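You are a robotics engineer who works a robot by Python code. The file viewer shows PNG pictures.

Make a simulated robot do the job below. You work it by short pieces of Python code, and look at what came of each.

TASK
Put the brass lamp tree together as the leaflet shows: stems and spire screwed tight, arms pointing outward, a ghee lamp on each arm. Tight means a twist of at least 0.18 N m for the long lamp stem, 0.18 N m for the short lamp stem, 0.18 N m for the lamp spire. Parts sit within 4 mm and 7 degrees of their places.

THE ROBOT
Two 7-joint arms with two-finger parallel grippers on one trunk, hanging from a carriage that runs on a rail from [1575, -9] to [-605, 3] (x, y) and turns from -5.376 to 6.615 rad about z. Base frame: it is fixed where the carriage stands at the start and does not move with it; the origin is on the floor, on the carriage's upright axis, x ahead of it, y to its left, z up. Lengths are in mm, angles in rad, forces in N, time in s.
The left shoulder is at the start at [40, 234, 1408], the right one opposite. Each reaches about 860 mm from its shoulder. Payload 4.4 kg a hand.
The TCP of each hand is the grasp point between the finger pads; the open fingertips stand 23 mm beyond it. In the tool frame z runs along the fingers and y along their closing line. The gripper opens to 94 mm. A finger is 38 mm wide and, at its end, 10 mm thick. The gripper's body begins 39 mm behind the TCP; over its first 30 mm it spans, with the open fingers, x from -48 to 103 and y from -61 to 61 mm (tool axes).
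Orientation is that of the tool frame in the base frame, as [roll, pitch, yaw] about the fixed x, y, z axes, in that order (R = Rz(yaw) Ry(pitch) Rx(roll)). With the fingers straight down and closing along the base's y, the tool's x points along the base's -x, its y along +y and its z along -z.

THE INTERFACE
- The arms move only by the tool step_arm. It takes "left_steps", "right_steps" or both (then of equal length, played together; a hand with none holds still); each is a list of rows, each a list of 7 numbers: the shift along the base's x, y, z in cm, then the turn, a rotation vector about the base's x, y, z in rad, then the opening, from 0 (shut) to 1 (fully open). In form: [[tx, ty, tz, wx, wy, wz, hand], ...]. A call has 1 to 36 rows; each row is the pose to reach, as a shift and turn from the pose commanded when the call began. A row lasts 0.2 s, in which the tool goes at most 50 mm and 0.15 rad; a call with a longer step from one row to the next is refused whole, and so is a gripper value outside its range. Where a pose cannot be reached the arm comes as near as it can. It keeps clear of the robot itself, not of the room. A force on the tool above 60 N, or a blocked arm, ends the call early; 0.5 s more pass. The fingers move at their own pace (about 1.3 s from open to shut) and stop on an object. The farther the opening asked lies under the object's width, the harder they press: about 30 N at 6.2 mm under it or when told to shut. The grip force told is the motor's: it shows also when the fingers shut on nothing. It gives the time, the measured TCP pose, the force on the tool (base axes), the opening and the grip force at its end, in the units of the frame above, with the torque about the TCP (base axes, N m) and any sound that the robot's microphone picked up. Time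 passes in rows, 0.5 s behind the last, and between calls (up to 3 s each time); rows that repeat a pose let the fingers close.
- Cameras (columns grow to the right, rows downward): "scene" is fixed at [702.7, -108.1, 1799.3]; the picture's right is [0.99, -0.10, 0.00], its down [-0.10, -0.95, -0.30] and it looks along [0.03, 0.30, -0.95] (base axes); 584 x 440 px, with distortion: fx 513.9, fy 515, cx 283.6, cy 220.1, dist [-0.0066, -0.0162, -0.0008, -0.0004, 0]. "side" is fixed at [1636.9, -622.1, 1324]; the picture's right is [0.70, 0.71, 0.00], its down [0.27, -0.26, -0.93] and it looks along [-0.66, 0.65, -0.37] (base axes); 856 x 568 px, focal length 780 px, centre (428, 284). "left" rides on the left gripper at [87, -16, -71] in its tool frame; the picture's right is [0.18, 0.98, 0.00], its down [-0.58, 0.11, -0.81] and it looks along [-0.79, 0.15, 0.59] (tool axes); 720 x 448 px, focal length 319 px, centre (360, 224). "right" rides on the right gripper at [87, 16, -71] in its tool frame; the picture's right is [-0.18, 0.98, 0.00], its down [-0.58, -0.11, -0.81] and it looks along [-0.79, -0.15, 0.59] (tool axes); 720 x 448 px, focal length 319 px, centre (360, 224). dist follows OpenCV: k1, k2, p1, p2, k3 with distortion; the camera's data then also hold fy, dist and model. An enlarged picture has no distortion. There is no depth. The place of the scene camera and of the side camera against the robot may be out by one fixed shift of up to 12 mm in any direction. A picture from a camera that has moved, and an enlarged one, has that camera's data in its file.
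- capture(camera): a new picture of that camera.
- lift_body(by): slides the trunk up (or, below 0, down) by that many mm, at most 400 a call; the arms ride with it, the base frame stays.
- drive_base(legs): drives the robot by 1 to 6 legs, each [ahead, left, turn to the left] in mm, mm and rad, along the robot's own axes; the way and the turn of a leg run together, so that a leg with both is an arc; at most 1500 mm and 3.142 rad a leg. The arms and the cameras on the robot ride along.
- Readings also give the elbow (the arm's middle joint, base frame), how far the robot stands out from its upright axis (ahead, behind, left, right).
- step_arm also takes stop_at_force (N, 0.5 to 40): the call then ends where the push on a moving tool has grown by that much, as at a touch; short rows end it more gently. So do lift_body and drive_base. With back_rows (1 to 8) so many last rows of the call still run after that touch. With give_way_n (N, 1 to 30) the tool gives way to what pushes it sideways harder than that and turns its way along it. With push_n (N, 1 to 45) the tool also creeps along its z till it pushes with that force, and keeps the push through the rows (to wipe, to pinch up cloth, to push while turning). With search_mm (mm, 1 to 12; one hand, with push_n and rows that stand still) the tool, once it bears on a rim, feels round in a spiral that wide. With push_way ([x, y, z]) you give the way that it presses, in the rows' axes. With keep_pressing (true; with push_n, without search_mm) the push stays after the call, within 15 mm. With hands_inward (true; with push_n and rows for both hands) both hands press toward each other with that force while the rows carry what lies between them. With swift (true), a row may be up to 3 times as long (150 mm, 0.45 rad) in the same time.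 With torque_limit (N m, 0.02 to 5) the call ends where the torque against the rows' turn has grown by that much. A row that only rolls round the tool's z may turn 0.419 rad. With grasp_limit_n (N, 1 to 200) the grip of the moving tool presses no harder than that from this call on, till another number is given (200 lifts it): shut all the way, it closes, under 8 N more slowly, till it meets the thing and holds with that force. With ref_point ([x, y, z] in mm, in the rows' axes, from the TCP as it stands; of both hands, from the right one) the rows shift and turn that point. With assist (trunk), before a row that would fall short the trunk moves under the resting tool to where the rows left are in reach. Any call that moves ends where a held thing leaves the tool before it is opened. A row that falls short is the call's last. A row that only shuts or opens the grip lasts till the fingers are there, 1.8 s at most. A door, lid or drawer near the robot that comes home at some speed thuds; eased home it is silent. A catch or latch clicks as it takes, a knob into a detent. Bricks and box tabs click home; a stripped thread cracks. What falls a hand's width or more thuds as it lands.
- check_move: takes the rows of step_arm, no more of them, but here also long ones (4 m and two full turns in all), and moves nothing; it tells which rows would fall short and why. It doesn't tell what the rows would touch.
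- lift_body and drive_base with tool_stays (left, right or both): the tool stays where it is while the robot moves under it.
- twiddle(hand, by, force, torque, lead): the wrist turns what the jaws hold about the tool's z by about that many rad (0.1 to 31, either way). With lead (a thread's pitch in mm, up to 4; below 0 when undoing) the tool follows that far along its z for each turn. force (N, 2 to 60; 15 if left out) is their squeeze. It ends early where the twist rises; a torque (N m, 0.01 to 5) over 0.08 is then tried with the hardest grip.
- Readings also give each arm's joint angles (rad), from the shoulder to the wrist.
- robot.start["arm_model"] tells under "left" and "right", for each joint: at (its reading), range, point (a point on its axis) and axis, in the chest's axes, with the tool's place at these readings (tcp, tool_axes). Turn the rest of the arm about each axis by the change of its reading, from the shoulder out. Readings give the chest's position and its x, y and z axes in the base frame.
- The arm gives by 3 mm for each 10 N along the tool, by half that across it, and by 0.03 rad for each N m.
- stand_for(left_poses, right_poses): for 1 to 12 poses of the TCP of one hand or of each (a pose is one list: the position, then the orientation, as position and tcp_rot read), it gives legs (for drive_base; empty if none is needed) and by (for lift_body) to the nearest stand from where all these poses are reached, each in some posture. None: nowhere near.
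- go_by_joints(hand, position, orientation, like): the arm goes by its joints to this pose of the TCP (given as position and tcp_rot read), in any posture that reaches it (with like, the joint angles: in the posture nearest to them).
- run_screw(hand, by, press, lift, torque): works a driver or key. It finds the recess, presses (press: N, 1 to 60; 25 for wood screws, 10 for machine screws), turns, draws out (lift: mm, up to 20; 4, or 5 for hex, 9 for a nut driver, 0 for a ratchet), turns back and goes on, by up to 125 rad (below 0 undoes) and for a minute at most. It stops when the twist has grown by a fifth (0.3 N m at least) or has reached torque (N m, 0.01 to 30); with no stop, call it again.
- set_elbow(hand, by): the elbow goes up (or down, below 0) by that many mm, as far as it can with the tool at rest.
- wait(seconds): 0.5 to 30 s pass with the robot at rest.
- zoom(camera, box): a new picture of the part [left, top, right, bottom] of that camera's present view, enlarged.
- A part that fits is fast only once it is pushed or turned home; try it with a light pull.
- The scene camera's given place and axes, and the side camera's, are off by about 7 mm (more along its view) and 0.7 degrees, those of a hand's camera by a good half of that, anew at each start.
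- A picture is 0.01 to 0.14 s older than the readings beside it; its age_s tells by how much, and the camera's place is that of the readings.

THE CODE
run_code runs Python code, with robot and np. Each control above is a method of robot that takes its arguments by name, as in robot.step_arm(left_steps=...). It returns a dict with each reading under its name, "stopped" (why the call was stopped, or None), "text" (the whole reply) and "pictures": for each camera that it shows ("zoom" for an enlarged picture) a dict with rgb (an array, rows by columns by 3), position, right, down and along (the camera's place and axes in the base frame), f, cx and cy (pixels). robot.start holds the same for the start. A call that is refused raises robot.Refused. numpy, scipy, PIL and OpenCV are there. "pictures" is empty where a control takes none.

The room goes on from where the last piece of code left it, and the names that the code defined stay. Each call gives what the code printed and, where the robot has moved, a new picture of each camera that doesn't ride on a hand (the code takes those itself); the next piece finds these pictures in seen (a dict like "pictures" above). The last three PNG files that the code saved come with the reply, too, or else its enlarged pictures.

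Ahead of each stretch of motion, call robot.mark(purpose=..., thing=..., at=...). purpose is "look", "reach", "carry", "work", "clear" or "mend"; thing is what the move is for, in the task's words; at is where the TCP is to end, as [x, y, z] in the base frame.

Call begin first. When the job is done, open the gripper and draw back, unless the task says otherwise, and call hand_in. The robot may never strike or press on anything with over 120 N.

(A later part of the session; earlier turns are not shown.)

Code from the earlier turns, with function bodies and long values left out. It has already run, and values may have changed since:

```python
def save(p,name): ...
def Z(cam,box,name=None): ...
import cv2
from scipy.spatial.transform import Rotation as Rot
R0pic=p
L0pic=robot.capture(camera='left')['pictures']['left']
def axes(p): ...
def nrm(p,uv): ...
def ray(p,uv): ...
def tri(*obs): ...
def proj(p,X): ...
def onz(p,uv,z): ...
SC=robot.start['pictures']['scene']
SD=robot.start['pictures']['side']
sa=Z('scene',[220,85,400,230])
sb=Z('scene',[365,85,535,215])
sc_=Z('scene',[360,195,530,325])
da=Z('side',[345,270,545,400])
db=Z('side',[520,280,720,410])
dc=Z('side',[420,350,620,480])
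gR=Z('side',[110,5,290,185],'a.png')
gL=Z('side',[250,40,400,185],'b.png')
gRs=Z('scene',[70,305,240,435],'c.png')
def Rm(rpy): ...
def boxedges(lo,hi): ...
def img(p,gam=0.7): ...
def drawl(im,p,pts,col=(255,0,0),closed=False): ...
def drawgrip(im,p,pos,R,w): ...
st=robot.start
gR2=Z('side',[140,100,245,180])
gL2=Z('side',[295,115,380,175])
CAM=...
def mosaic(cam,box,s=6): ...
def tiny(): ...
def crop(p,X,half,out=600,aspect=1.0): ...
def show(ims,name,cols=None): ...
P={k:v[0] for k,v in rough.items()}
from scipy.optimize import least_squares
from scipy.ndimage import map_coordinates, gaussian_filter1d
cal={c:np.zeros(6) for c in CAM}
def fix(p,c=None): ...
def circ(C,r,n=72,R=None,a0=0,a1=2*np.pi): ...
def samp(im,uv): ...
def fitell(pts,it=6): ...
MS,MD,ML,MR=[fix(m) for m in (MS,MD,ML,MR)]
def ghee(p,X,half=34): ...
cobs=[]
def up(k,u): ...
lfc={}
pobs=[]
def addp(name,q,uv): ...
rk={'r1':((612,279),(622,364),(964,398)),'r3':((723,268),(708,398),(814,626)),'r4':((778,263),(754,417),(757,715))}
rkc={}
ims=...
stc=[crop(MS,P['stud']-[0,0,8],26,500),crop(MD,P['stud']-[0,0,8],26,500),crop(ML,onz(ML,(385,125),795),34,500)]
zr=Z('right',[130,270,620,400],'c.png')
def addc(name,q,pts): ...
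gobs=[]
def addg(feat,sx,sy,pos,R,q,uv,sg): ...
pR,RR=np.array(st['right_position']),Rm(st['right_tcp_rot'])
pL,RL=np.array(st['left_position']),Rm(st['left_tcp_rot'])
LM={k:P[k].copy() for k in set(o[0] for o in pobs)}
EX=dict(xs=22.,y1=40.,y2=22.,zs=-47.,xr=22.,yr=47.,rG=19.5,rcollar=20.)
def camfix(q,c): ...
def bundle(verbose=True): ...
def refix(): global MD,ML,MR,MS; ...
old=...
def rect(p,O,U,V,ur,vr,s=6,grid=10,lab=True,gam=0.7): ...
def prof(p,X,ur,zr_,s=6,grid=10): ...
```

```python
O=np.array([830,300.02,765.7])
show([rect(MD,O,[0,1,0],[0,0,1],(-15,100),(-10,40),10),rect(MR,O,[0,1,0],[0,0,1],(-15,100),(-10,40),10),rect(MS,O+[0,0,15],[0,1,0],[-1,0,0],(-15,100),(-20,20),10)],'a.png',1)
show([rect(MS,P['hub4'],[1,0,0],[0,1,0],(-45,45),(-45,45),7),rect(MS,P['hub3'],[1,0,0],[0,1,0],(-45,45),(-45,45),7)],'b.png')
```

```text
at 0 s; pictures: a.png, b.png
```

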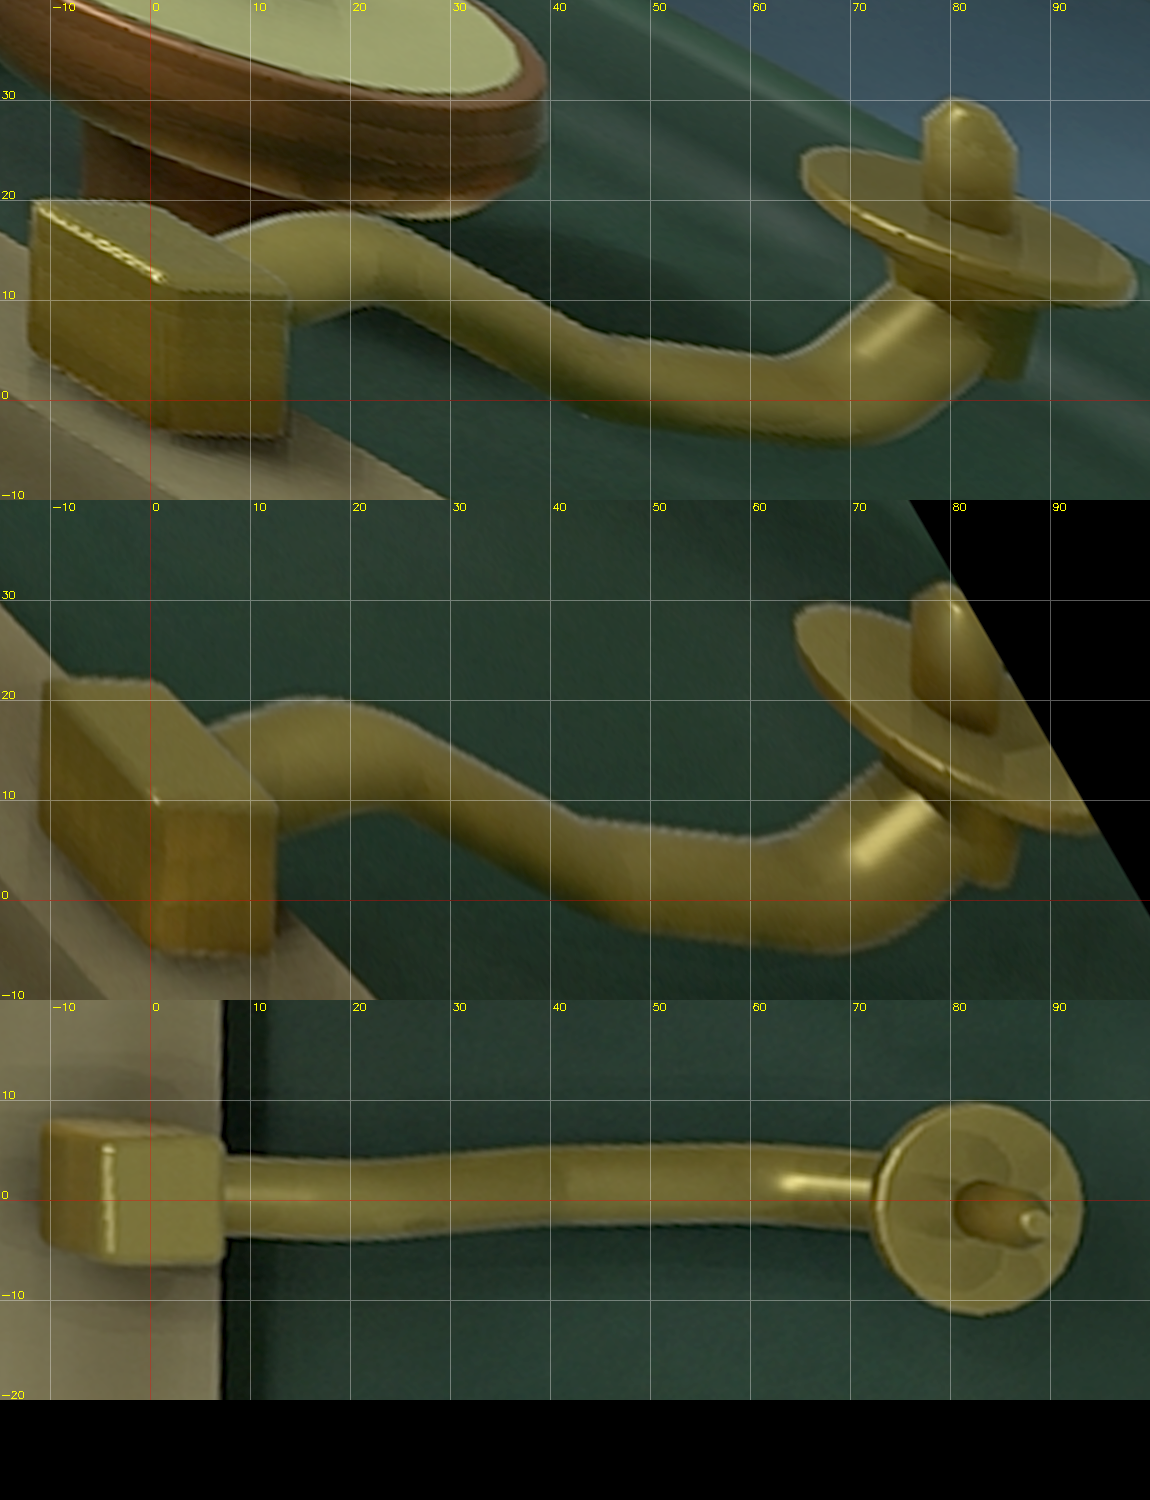

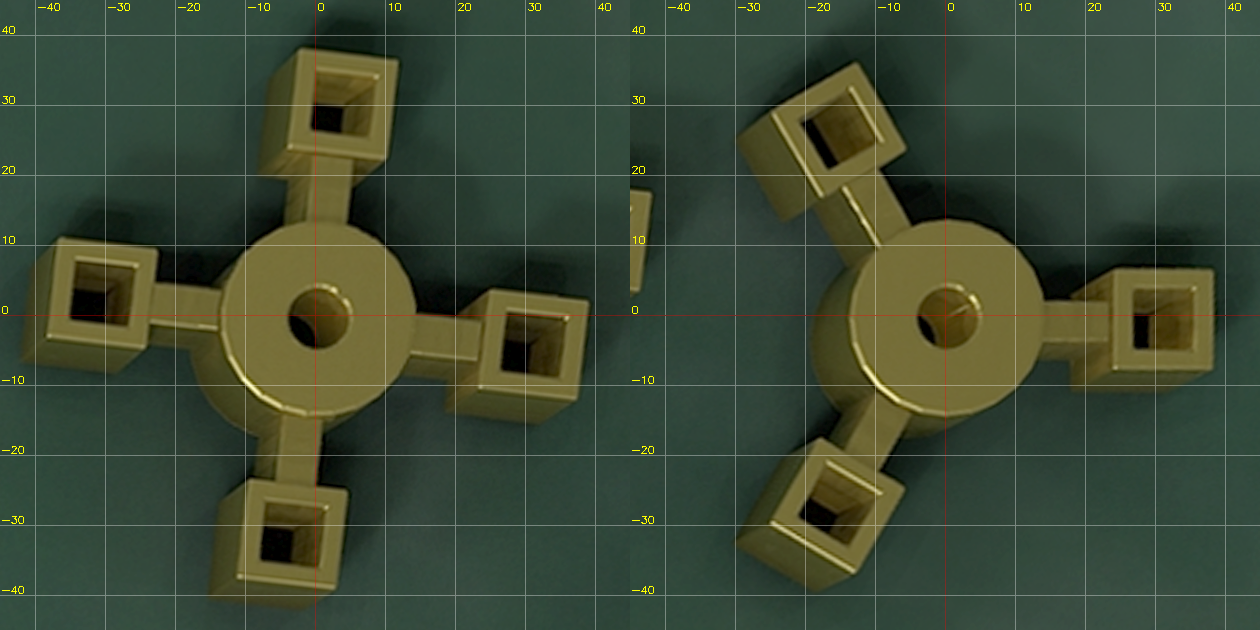

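```python
from scipy.spatial import ConvexHull
class Cvx:
    def __init__(s,V,crease=30,use=True):
        V=np.asarray(V,float);h=ConvexHull(V);s.V=V[h.vertices];eq=h.equations;E=[]
        for i,(sim,nb) in enumerate(zip(h.simplices,h.neighbors)):
            for k in range(3):
                j=nb[k]
                if j>i:
                    ang=np.degrees(np.arccos(np.clip(eq[i,:3]@eq[j,:3],-1,1)))
                    if ang>0.05:
                        a,b=[sim[m] for m in range(3) if m!=k];E.append(np.r_[V[a],V[b],eq[i,:3],eq[j,:3],ang>crease])
        s.E=np.array(E);s.eq=np.unique(np.round(eq,6),axis=0);s.use=use
        s.c=s.V.mean(0);s.r=np.linalg.norm(s.V-s.c,axis=1).max()
def cbox(lo,hi,**k):
    import itertools; return Cvx(list(itertools.product(*zip(lo,hi))),**k)
def crev(prof_,c=(0,0),n=32,**k): return Cvx(np.vstack([circ([c[0],c[1],z],max(r,0.01),n) for r,z in prof_]),**k)
def ctube(a,b,ta,tb,r,n=16):
    V=[]
    for p_,t in((a,ta),(b,tb)):
        t=t/np.linalg.norm(t);y=np.array([0,1.,0]);x=np.cross(y,t);V.append(circ(p_,r,n,np.c_[x,y,t]))
    return Cvx(np.vstack(V),crease=999)
def T_(R=None,t=None):
    T=np.eye(4)
    if R is not None:T[:3,:3]=R
    if t is not None:T[:3,3]=t
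    return T
def ap(T,X): return np.asarray(X,float)@T[:3,:3].T+T[:3,3]
inv=np.linalg.inv
def Rz(a): return Rot.from_euler('z',a).as_matrix()
def Ry(a): return Rot.from_euler('y',a).as_matrix()
def Rx(a): return Rot.from_euler('x',a).as_matrix()
def hidden(o,X,objs,eps=0.15):
    hid=np.zeros(len(X),bool)
    for prims,T in objs:
        Ti=inv(T);ol=ap(Ti,o);Xl=ap(Ti,X);D=Xl-ol;Ln=np.linalg.norm(D,axis=1);Dn=D/Ln[:,None]
        for c in prims:
            near=np.where((np.linalg.norm(np.cross(c.c-ol,Dn),axis=1)<c.r)&~hid)[0]
            if not len(near): continue
            den=Dn[near]@c.eq[:,:3].T;num=-(c.eq[:,:3]@ol+c.eq[:,3]+eps)
            with np.errstate(divide='ignore',invalid='ignore'): t=num/den
            t0=np.where(den<0,t,-1e9).max(1);t1=np.where(den>0,t,1e9).min(1)
            hid[near]|=(t0<t1)&(t0<Ln[near])&(t1>0)
    return hid
def edgepts(p,prims,T,occ=(),step=1.0):
    o=np.array(p['position']);ol=ap(inv(T),o);Xs=[];Ts=[]
    for c in prims:
        if not c.use: continue
        E=c.E;v=ol-E[:,:3];f1=(v*E[:,6:9]).sum(1)>0;f2=(v*E[:,9:12]).sum(1)>0
        for e in E[(f1!=f2)|(f1&f2&(E[:,12]>0))]:
            d=e[3:6]-e[:3];L=np.linalg.norm(d);n=max(1,int(round(L/step)))
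            Xs.append(e[:3]+d*((np.arange(n)+0.5)/n)[:,None]);Ts.append(np.tile(d/L,(n,1)))
    X=np.vstack(Xs);Tn=np.vstack(Ts);Xw=ap(T,X)
    k=~hidden(o,Xw,[(prims,T)]+list(occ));uv=proj(p,Xw);k&=((Xw-o)@np.array(p['along'])>5)
    if 'rgb' in p: H,W=p['rgb'].shape[:2];k&=(uv[:,0]>2)&(uv[:,1]>2)&(uv[:,0]<W-2)&(uv[:,1]<H-2)
    return X[k],Tn[k]
def overlay(p,objs,occ=(),gam=0.6,step=None):
    im=img(p,gam);cols=[(255,0,0),(0,255,255),(255,0,255),(0,255,0)]
    for i,(prims,T) in enumerate(objs):
        d=(T[:3,3]-p['position'])@p['along']
        X,_=edgepts(p,prims,T,[o for j,o in enumerate(objs) if j!=i]+list(occ),step or max(0.3,5*abs(d)/p['f']))
        for u in proj(p,ap(T,X)): cv2.circle(im,(int(round((u[0]-.5)*8)),int(round((u[1]-.5)*8))),6,cols[i%4],-1,cv2.LINE_AA,3)
    return im
def findedges(p,X,Tn,T,rng,thr=4):
    Xw=ap(T,X);uv=proj(p,Xw);t=proj(p,Xw+0.1*Tn@T[:3,:3].T)-uv;t/=np.linalg.norm(t,axis=1)[:,None]+1e-12;n=np.c_[-t[:,1],t[:,0]]
    sc=p['f']/((Xw-p['position'])@p['along']);ds=max(0.05,0.5/np.median(sc));s=np.arange(-rng-4*ds,rng+4*ds+1e-6,ds)
    l=np.maximum(uv.min(0)-(rng+2)*sc.max()-8,0).astype(int);h=(uv.max(0)+(rng+2)*sc.max()+8).astype(int)
    sub=255*(np.asarray(p['rgb'])[l[1]:h[1],l[0]:h[0]].astype(np.float32)/255)**0.6
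    pr=0
    for a in(-0.5,0,0.5): pr=pr+samp(sub,(uv-l)[:,None,:]+(n[:,None,:]*s[None,:,None]+a*t[:,None,:])*sc[:,None,None])/3
    g=np.linalg.norm(gaussian_filter1d(pr,2,axis=1,order=1),axis=2)*4
    pk=(g[:,1:-1]>g[:,:-2])&(g[:,1:-1]>=g[:,2:]);sco=np.where(pk,np.sqrt(g[:,1:-1])*np.exp(-0.5*(s[1:-1]/(0.7*rng))**2),0);j=sco.argmax(1)+1;i=np.arange(len(X))
    a,b,c=g[i,j-1],g[i,j],g[i,j+1];off=s[j]+ds*np.clip(0.5*(a-c)/np.minimum(a-2*b+c,-1e-9),-1,1);ok=(b>thr)&(sco.max(1)>0)
    return X[ok],(uv+n*(off*sc)[:,None])[ok],n[ok],sc[ok]
def dT(x,T,c):
    R=Rot.from_rotvec(x[3:]).as_matrix();return T_(R,c-R@c+x[:3])@T
def fitpose(views,prims,T,rngs=(3,2,1.2,0.8,0.6),free=(1,1,1,1,1,1),prior=(10,10,10,.5,.5,.5),step=1.0,verbose=True):
    # views: (picture, occluders[, carrier pose]) ; with a carrier pose T is relative to it
    free=np.array(free,bool);Tin=T.copy()
    for rng in rngs:
        D=[]
        for v in views:
            p,occ=v[:2];C=v[2] if len(v)>2 else np.eye(4)
            X,Tn=edgepts(p,prims,C@T,occ,step)
            if len(X)>3: D.append((p,C)+findedges(p,X,Tn,C@T,rng))
        c=ap(T,np.vstack([d[2] for d in D]).mean(0))
        def res(z,rep=False):
            x=np.zeros(6);x[free]=z;Tn_=dT(x,T,c)
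            r=[((proj(p,ap(C@Tn_,X))-u)*n).sum(1)/sc/0.25 for p,C,X,u,n,sc in D]
            if rep: return r
            dd=Tn_@inv(Tin);return np.concatenate(r+[2*np.r_[ap(dd,c)-c,Rot.from_matrix(dd[:3,:3]).as_rotvec()]/prior])
        s=least_squares(res,np.zeros(free.sum()),loss='cauchy',f_scale=max(1,rng*1.3),x_scale=np.array([1,1,1,.02,.02,.02])[free]);x=np.zeros(6);x[free]=s.x
        r=res(s.x,True);T=dT(x,T,c)
    if verbose:
        sd=np.zeros(6);sd[free]=2*np.sqrt(np.diag(np.linalg.pinv(s.jac.T@s.jac)))
        print('  fit n',[len(a) for a in r],'med',[round(float(np.median(np.abs(a))*0.25),2) for a in r],'sd',sd[:3],np.degrees(sd[3:]))
    fitpose.D=D
    return T
def armmodel(L,cl,rr=3.7):
    cl=np.array([[x,0,z] for x,z in cl],float);tg=np.gradient(cl,axis=0);seg=np.diff(cl,axis=0);seg/=np.linalg.norm(seg,axis=1)[:,None];tg[1:-1]=seg[1:]+seg[:-1]
    m=[cbox([-6,-6,0],[6,6,15]),Cvx([[sx*a,sy*a,z] for sx in(1,-1) for sy in(1,-1) for a,z in((4,0),(4,-14),(3,-16))],crease=35)]
    m+=[ctube(cl[i],cl[i+1],tg[i],tg[i+1],rr) for i in range(len(cl)-1)]
    m+=[crev([(10.5,20),(10.5,18.6),(4.5,14.5)],(L,0)),crev([(4.5,15),(3.3,7)],(L,0),16,use=False),crev([(2.6,20),(2.6,28),(1.2,31)],(L,0),16,crease=50)]
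    return m
CLL=[(5,11.5),(13,13.8),(19,15),(25,13.5),(43,3.5),(62,1),(68,1),(73,3.5),(80,10)]
ARML=armmodel(81.5,CLL)
TA={}
TA[1]=T_(Rz(np.pi/2)@Ry(0.015),O)
TA[1]=fitpose([(MS,()),(MD,()),(MR,())],ARML[:1]+ARML[2:],TA[1])
def pr(T): return np.round(T[:3,3],2).tolist(),np.round(np.degrees(Rot.from_matrix(T[:3,:3]).as_euler('xyz')),2).tolist()
print(pr(TA[1]))
def ovl(ms,objs,X,half,out=500,occ=(),aspect=1.0): return [overlay(crop(m,X,half,out,aspect),objs,occ) for m in ms]
show(ovl((MS,MD,MR),[(ARML,TA[1])],ap(TA[1],[42,0,12]),55),'a.png')
```

```text
fit n [458, 481, 435] med [0.34, 0.26, 0.28] sd [0.05 0.07 0.05] [0.09 0.29 0.08]
([830.07, 299.42, 766.65], [0.17, 1.88, 89.79])
at 0 s; pictures: a.png
```

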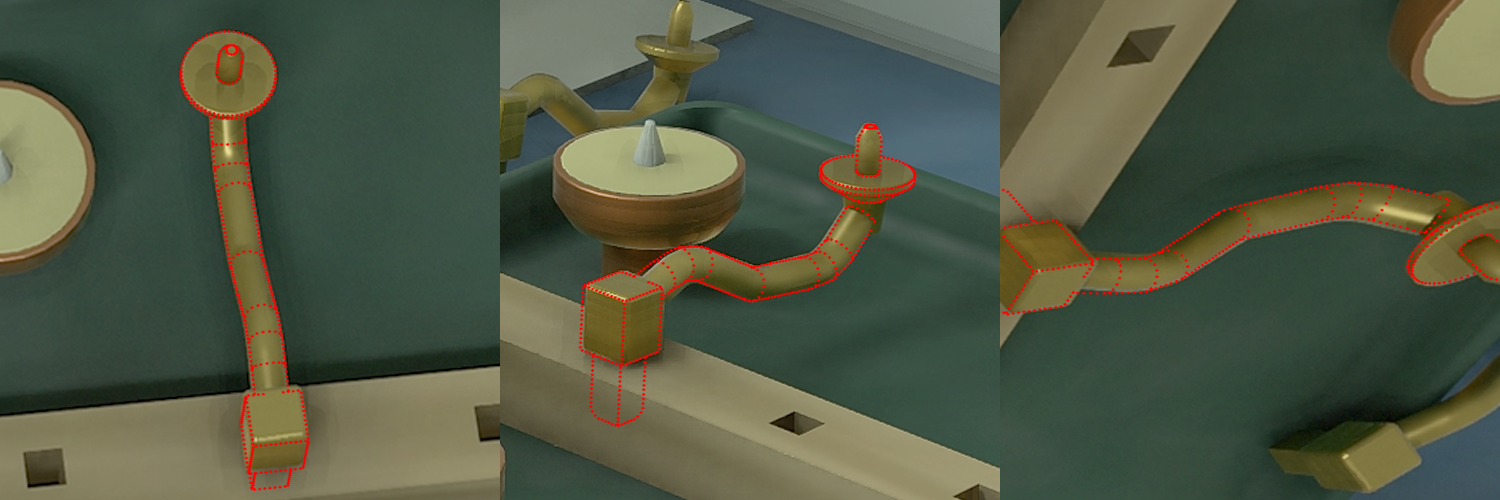

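```python
def ctube(a,b,ta,tb,r,n=16):
    V=[]
    for p_,t in((a,ta),(b,tb)):
        t=t/np.linalg.norm(t);y=np.array([0,1.,0]);x=np.cross(y,t);V.append(circ(p_,r,n,np.c_[x,y,t]))
    c=Cvx(np.vstack(V),crease=999);d=c.E[:,3:6]-c.E[:,:3];ax=(b-a)/np.linalg.norm(b-a)
    c.E=c.E[np.abs(d@ax)/np.linalg.norm(d,axis=1)>0.8];return c
ARML=armmodel(81.5,CLL)
cen={2:[712,425,757],3:[765,262,762],4:[892,460,755],5:[1125,450,755],6:[1098,362,753],7:[1082,258,765]}
AC={k:[crop(m,c,55,480) for m in(MS,MD)] for k,c in cen.items()}
show(AC[2]+AC[3],'a.png',2);show(AC[4]+AC[5],'b.png',2);show(AC[6]+AC[7],'c.png',2)
```

```text
at 0 s; pictures: a.png, b.png, c.png
```

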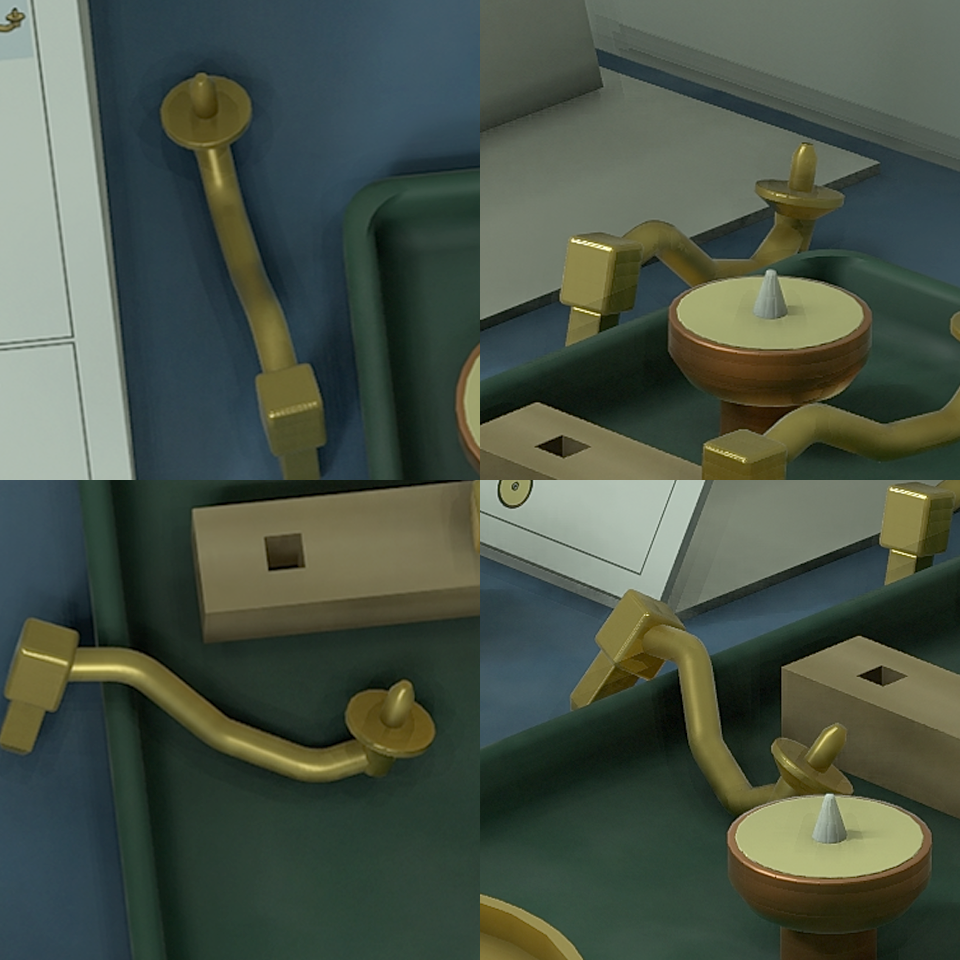

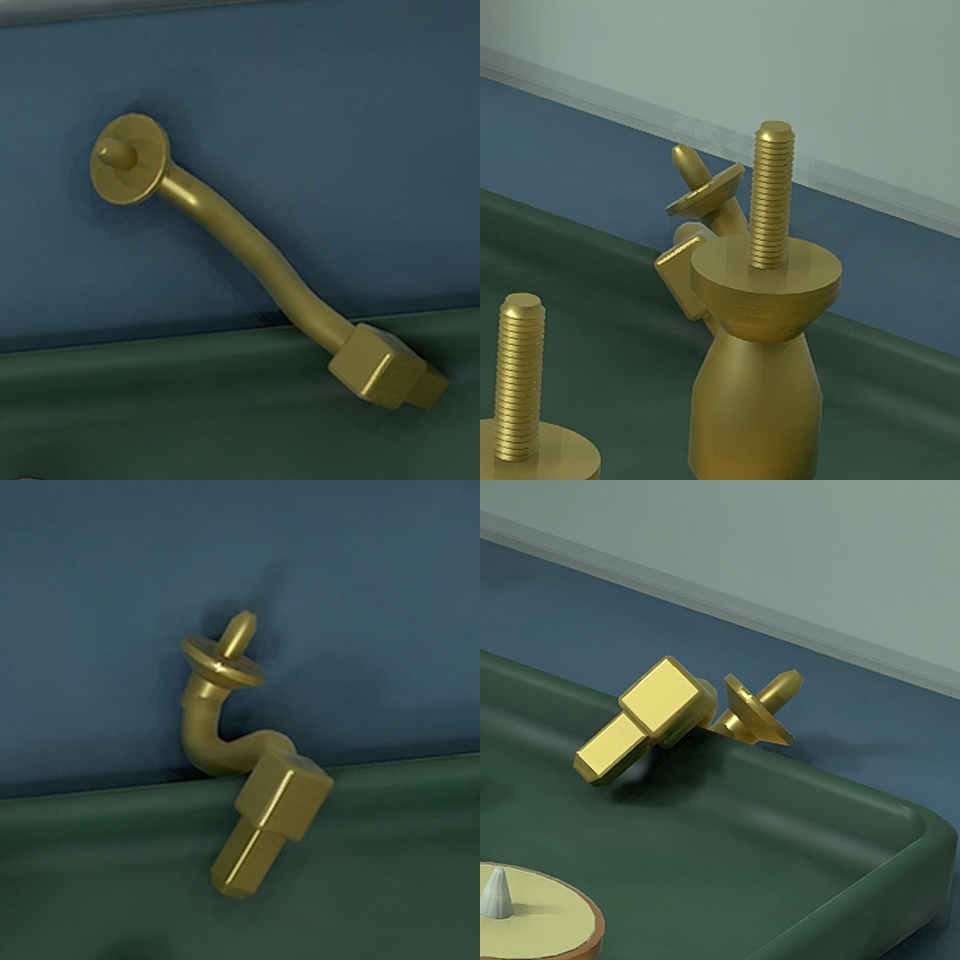

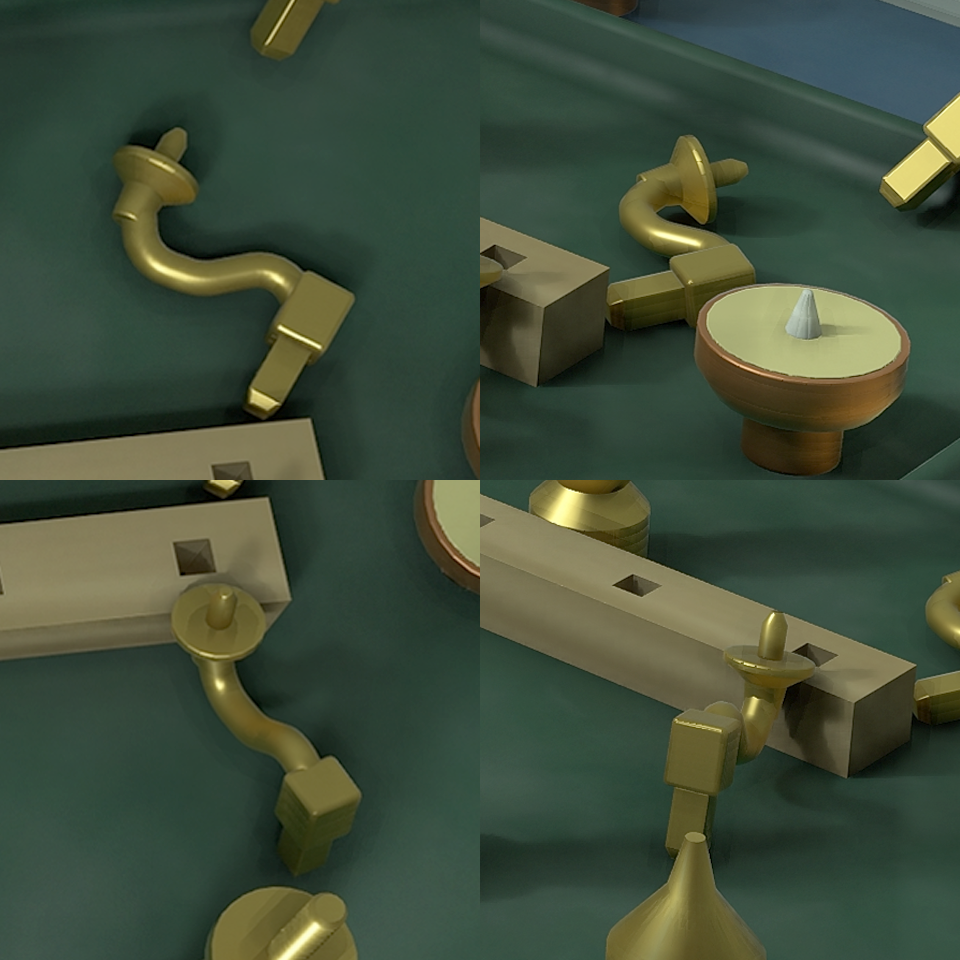

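```python
clk={2:[[(286,388),(201,77),(206,112),None],[(126,242),(326,144),(320,192),None]],
3:[[(54,155),(404,205),(392,238),(14,268)],[(175,122),(361,248),(334,283),(100,225)]],
4:[[(359,362),(102,152),(128,158),(433,392)],[(198,250),(198,148),(223,187),None]],
5:[[(296,285),(249,134),(226,175),(228,408)],[(207,193),(319,194),(281,226),(104,296)]],
6:[[(328,295),(178,131),(159,170),(260,408)],[(262,272),(266,168),(217,178),(133,312)]],
7:[[(324,300),(228,108),(220,141),(305,380)],[(226,237),(297,132),(290,177),(208,370)]]}
for k in clk:
    Xs=[tri((AC[k][0],a),(AC[k][1],b))[0] for a,b in zip(*clk[k]) if a and b]
    zz=(Xs[0]-Xs[3]) if len(Xs)>3 else Xs[1]-Xs[2];zz/=np.linalg.norm(zz);xx=Xs[2]-Xs[0];xx-=zz*(xx@zz);xx/=np.linalg.norm(xx)
    T0=T_(np.c_[xx,np.cross(zz,xx),zz],Xs[0]-15*zz)
    def rs(x):
        T=dT(x[:6],T0,T0[:3,3]);L=x[6] if k>4 else 82;pts=ap(T,[[0,0,15],[L,0,31],[L,0,20],[0,0,-16]])
        return np.concatenate([proj(q,X)-uv for q,c in zip(AC[k],clk[k]) for X,uv in zip(pts,c) if uv])
    s=least_squares(rs,np.r_[np.zeros(6),55]);TA[k]=dT(s.x[:6],T0,T0[:3,3]);print(k,pr(TA[k]),s.x[6].round(1),np.abs(s.fun).max().round(1))
show([rect(MS,TA[6][:3,3],TA[6][:3,0],TA[6][:3,2],(-15,70),(-20,40),9),rect(MS,TA[3][:3,3],TA[3][:3,0],TA[3][:3,2],(-15,95),(-20,40),9)],'a.png',1)
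```

```text
2 ([719.45, 375.16, 757.85], [-0.64, 13.65, 98.24]) 55.0 3.9
3 ([717.85, 275.61, 760.05], [-37.44, 8.19, -21.27]) 55.0 8.1
4 ([920.8, 418.03, 761.15], [-38.03, 16.09, 119.23]) 55.0 3.8
5 ([1120.84, 418.36, 764.17], [25.48, 34.42, 93.72]) 47.4 2.7
6 ([1104.95, 333.85, 753.04], [74.7, 2.76, 139.31]) 47.8 3.7
7 ([1093.96, 232.28, 764.42], [-1.08, 14.95, 105.69]) 46.6 3.7
at 0 s; pictures: a.png
```

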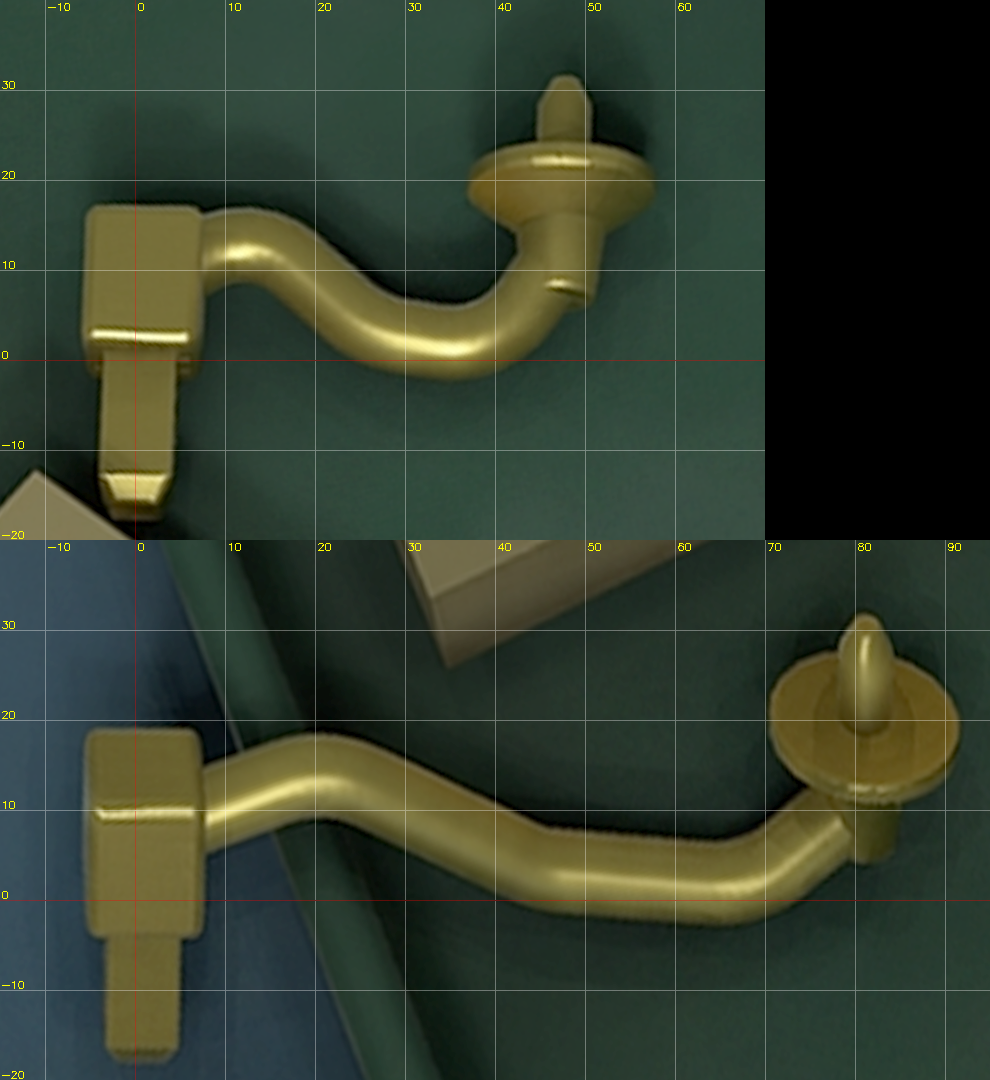

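```python
def armmodel(L,cl,rr=3.8):
    cl=np.array([[x,0,z] for x,z in cl],float);tg=np.gradient(cl,axis=0);seg=np.diff(cl,axis=0);seg/=np.linalg.norm(seg,axis=1)[:,None];tg[1:-1]=seg[1:]+seg[:-1]
    m=[cbox([-6.3,-6.3,0.15],[6.3,6.3,14.9]),Cvx([[sx*a,sy*a,z] for sx in(1,-1) for sy in(1,-1) for a,z in((4,0),(4,-14),(2.7,-17))],crease=35)]
    m+=[ctube(cl[i],cl[i+1],tg[i],tg[i+1],rr) for i in range(len(cl)-1)]
    m+=[crev([(10.4,20),(10.4,18.6),(4.8,15)],(L,0)),crev([(4.8,15),(3.3,7)],(L,0),16,use=False),crev([(2.9,20),(2.9,27.5),(1.3,31)],(L,0),16,crease=50)]
    return m
CLL=[(4,9.3),(16,13.6),(20,14.2),(25,12.8),(44,3.8),(63,1.7),(68,2),(73,4.7),(80,10)]
CLS=[(4,10.8),(9,12.3),(12.5,12.9),(17,11.3),(24,5.2),(29,2.7),(35,1.9),(40,3.2),(44,6.8),(46.5,11)]
ARML=armmodel(81.,CLL);ARMS=armmodel(47.3,CLS)
AM={k:(ARML if k<5 else ARMS) for k in range(1,8)};AL={k:(81. if k<5 else 47.3) for k in range(1,8)}
ZT=745.4;ZTAB=739.4
def stem(H): return [crev([(15,0),(15,16),(9.5,23)]),crev([(9,23),(13,23+(H-23)*0.24),(13,23+(H-23)*0.5),(8,H-15)],crease=60),crev([(8,H-15),(15,H-5),(15,H)]),crev([(3.9,H),(3.9,H+28.5),(3,H+30)],n=16)]
LONG=stem(105);SHORT=stem(75)
SPIRE=[crev([(14,0),(14,15),(6.5,19)]),crev([(6.5,19),(16,35),(16,40),(5,55)],crease=60),crev([(5,55),(2,66.2)],n=16)]
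LAMP=[crev([(10,0),(10,12)]),crev([(10,11),(18,16),(22,23),(22,29.7)],crease=45),crev([(3.7,29.7),(1,39.5)],n=12)]
def hub(n):
    m=[crev([(14,0),(14,18)])]
    for i in range(n):
        R=Rz(2*np.pi*i/n)
        m+=[Cvx(cbox([23.8,-7.2,0],[38.2,7.2,18]).V@R.T),Cvx(cbox([12,-3,1.5],[24,3,16.5]).V@R.T,use=False),Cvx(cbox([26.6,-4.4,17.9],[35.4,4.4,18.01]).V@R.T)]
    return m+[crev([(4.4,17.9),(4.4,18.01)],n=16)]
HUB4=hub(4);HUB3=hub(3)
TL={i:T_(None,LM['G%d'%i]-[0,0,29.7]) for i in range(1,8)}
TP={k:T_(None,[P[k][0],P[k][1],ZT]) for k in('long','short','spire','hub4','hub3')}
TP['hub4']=fitpose([(MS,()),(MD,())],HUB4,TP['hub4']@T_(Rz(-0.125)),free=(1,1,1,0,0,1));TP['hub3']=fitpose([(MS,()),(MD,())],HUB3,TP['hub3']@T_(Rz(-0.02)),free=(1,1,1,0,0,1))
print(pr(TP['hub4']),pr(TP['hub3']))
RACK=[cbox([755,287,ZT],[1097,312.5,765.7])]
occ0=[(LONG,TP['long']),(SHORT,TP['short']),(SPIRE,TP['spire']),(RACK,np.eye(4))]+[(LAMP,TL[i]) for i in TL]
ims=[]
for k in range(1,8):
    ms=(MS,MD,MR) if k in(1,3) else (MS,MD)
    TA[k]=fitpose([(m,occ0) for m in ms],AM[k],TA[k],rngs=(2,1.5,1,0.7,0.6));print(k,pr(TA[k]))
    ims+=ovl((MS,MD),[(AM[k],TA[k])],ap(TA[k],[AL[k]/2,0,8]),AL[k]/2+16,380,occ0)
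show(ims[:8],'a.png',4);show(ims[8:],'b.png',4)
```

```text
fit n [971, 889] med [0.11, 0.12] sd [0.03 0.03 0.04] [0.   0.   0.05]
  fit n [766, 721] med [0.1, 0.12] sd [0.03 0.03 0.04] [0.   0.   0.06]
([963.13, 114.52, 745.52], [0.0, 0.0, -6.76]) ([1044.02, 99.08, 745.56], [0.0, 0.0, -0.25])
  fit n [423, 433, 390] med [0.18, 0.22, 0.32] sd [0.04 0.07 0.05] [0.08 0.25 0.07]
1 ([830.12, 299.87, 766.6], [-0.03, 2.02, 89.75])
  fit n [466, 448] med [0.2, 0.28] sd [0.05 0.08 0.08] [0.1  0.28 0.07]
2 ([719.24, 375.68, 757.4], [0.01, 13.29, 98.16])
  fit n [474, 452, 505] med [0.23, 0.24, 0.34] sd [0.04 0.05 0.06] [0.34 0.1  0.08]
3 ([718.61, 276.24, 758.1], [-34.2, 7.91, -21.12])
  fit n [470, 284] med [0.17, 0.17] sd [0.06 0.09 0.08] [0.16 0.21 0.08]
4 ([920.63, 419.05, 761.68], [-38.08, 16.42, 119.42])
  fit n [424, 407] med [0.27, 0.25] sd [0.05 0.08 0.08] [0.14 0.33 0.12]
5 ([1121.75, 418.44, 763.72], [29.3, 33.52, 96.19])
  fit n [431, 367] med [0.31, 0.19] sd [0.06 0.08 0.08] [0.24 0.42 0.15]
6 ([1104.91, 334.51, 752.26], [78.93, 0.04, 140.7])
  fit n [404, 381] med [0.28, 0.17] sd [0.05 0.09 0.07] [0.17 0.25 0.11]
7 ([1093.82, 232.15, 763.07], [0.65, 13.79, 106.4])
at 0 s; pictures: a.png, b.png
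```

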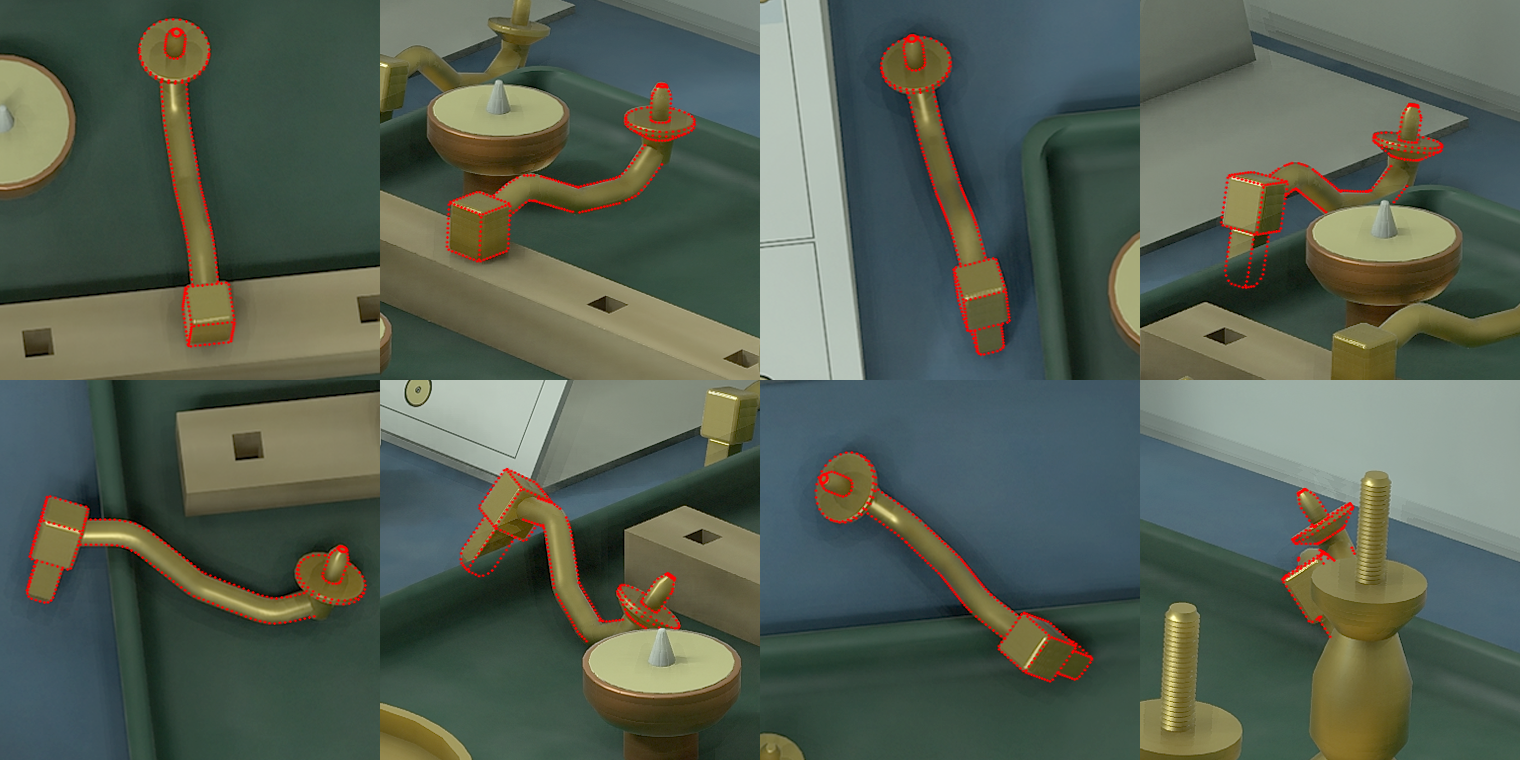

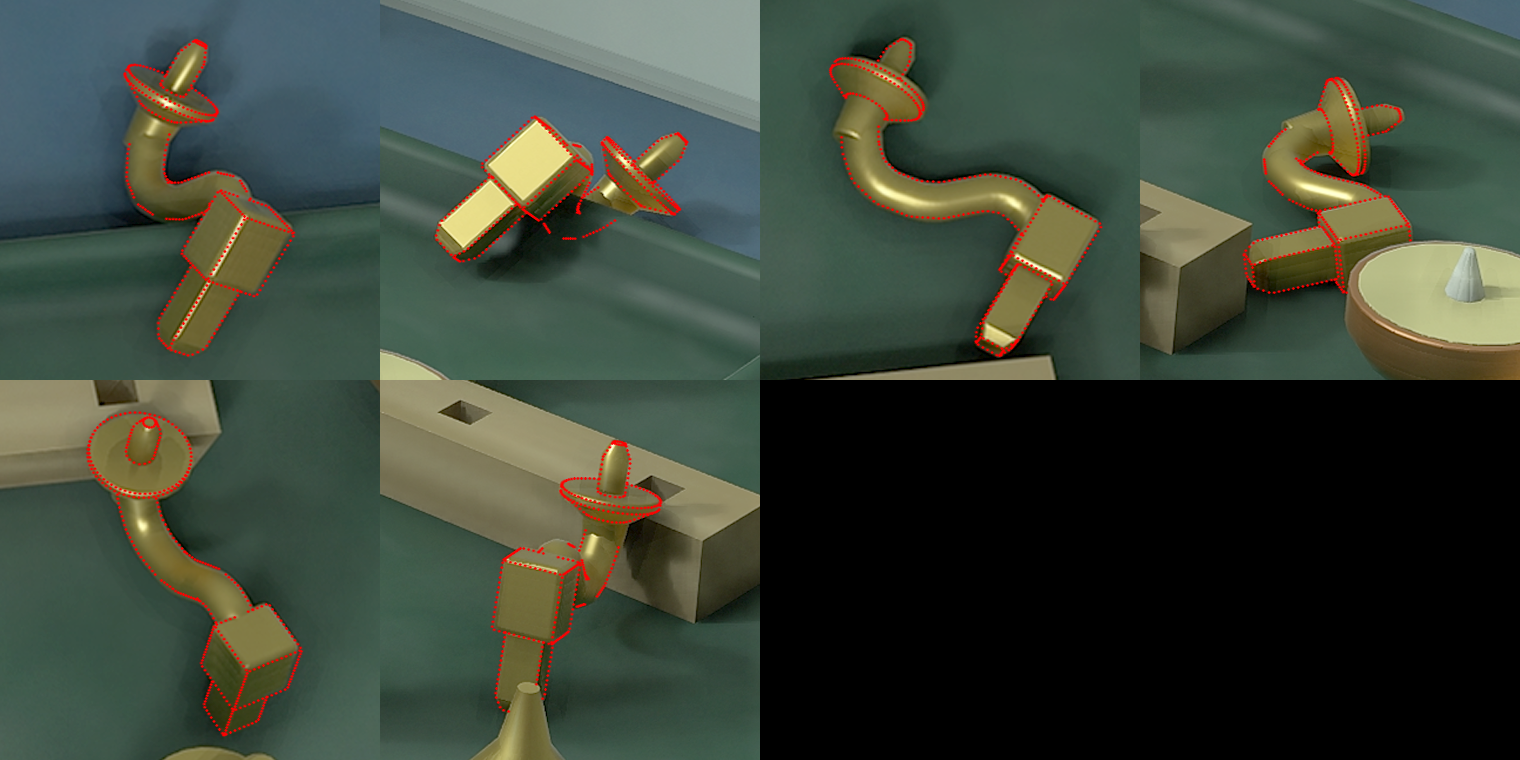

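```python
T3=TA[3]@T_(None,[0,0,12])@T_(Rx(-0.16))@T_(None,[0,0,-12])
TRAY=[cbox([727,15,ZTAB],[1187,428,ZT])]
TA[3]=fitpose([(m,occ0) for m in (MS,MD,MR)],ARML,T3,rngs=(2,1.5,1,0.7,0.6));print(pr(TA[3]))
def grip(w,hand='left'):
    m=[];sy=-16 if hand=='left' else 16
    for s in(1,-1):
        m+=[Cvx([[x,s*(w/2+t),z] for x in(-19,19) for t,z in((0,23),(10,23),(10,2),(0,2))]),
            Cvx([[x,s*(w/2+t),z] for x in(-19,19) for t,z in((0,2),(13,2),(15,-27),(15,-37),(0,-37))]),
            cbox([-16,min(s*w/2,s*(w/2+14)),-52],[16,max(s*w/2,s*(w/2+14)),-37])]
    m+=[cbox([-26,-47,-62],[26,47,-39]),cbox([-27,-49,-93],[27,49,-62]),cbox([-48,-17,-84],[-26,17,-46]),crev([(38,-125),(38,-93)],n=16)]
    c=np.array([87,sy,-71.]);al=np.array([-0.79,-0.15*sy/16,0.59]);rt=np.array([-0.18*sy/16,0.98,0]);dn=np.cross(al,rt)
    m+=[Cvx([c+a*rt+b*dn+d*al for a in(-15,15) for b in(-13,13) for d in(-24,-1)]),
        Cvx([[x,y*sy/16+dy,z+dz] for x,y,z in((30,0,-102),(92,16,-88)) for dy in(-7,7) for dz in(-6,6)])]
    return m
def TT(r,h): return T_(Rm(r[h+'_tcp_rot']),r[h+'_position'])
for q in(gR,gL): q['cam']='side'
gRs['cam']='scene'
show([overlay(fix(gR),[(grip(94,'right'),TT(st,'right'))]),overlay(fix(gL),[(grip(94),TT(st,'left'))])],'a.png')
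show([overlay(fix(gRs),[(grip(94,'right'),TT(st,'right'))])]+ovl((MD,),[(ARML,TA[3])],ap(TA[3],[40,0,8]),56,440,occ0),'b.png')
show([rect(MS,[0,0,757],[1,0,0],[0,1,0],(230,1230),(-30,580),1.5,50)],'c.png')
for nm,a,b in(('leaf BR',(501,276),(567,343)),('leaf BL',(43,322),(300,246)),('tabFR',(1146,568),(796,769)),('tabBR',(1015,26),(1203,464)),('tabFL',(22,692),(25,323))):
    print(nm,tri((MS,up(2.5,a)),(MD,up(3,b))))
print('leaf TR',tri((fix(dict(SC,cam='scene')),(245.5,55)),(MD,up(3,(676,49)))))
```

```text
fit n [472, 455, 505] med [0.22, 0.26, 0.35] sd [0.04 0.05 0.07] [0.35 0.11 0.08]
([718.59, 276.23, 758.13], [-34.73, 7.87, -21.2])
leaf BR (array([682.13, 325.27, 748.12]), [3.31, 3.31])
leaf BL (array([258.86, 328.22, 739.83]), [0.45, 0.45])
tabFR (array([1204.62,   -2.43,  734.35]), [0.85, 0.85])
tabBR (array([1207.55,  529.55,  740.32]), [1.37, 1.37])
tabFL (array([246.91,   1.63, 738.18]), [1.1, 1.1])
leaf TR (array([ 684.72,  472.63, 1005.55]), [0.0, 0.0])
at 0 s; pictures: a.png, b.png, c.png
```

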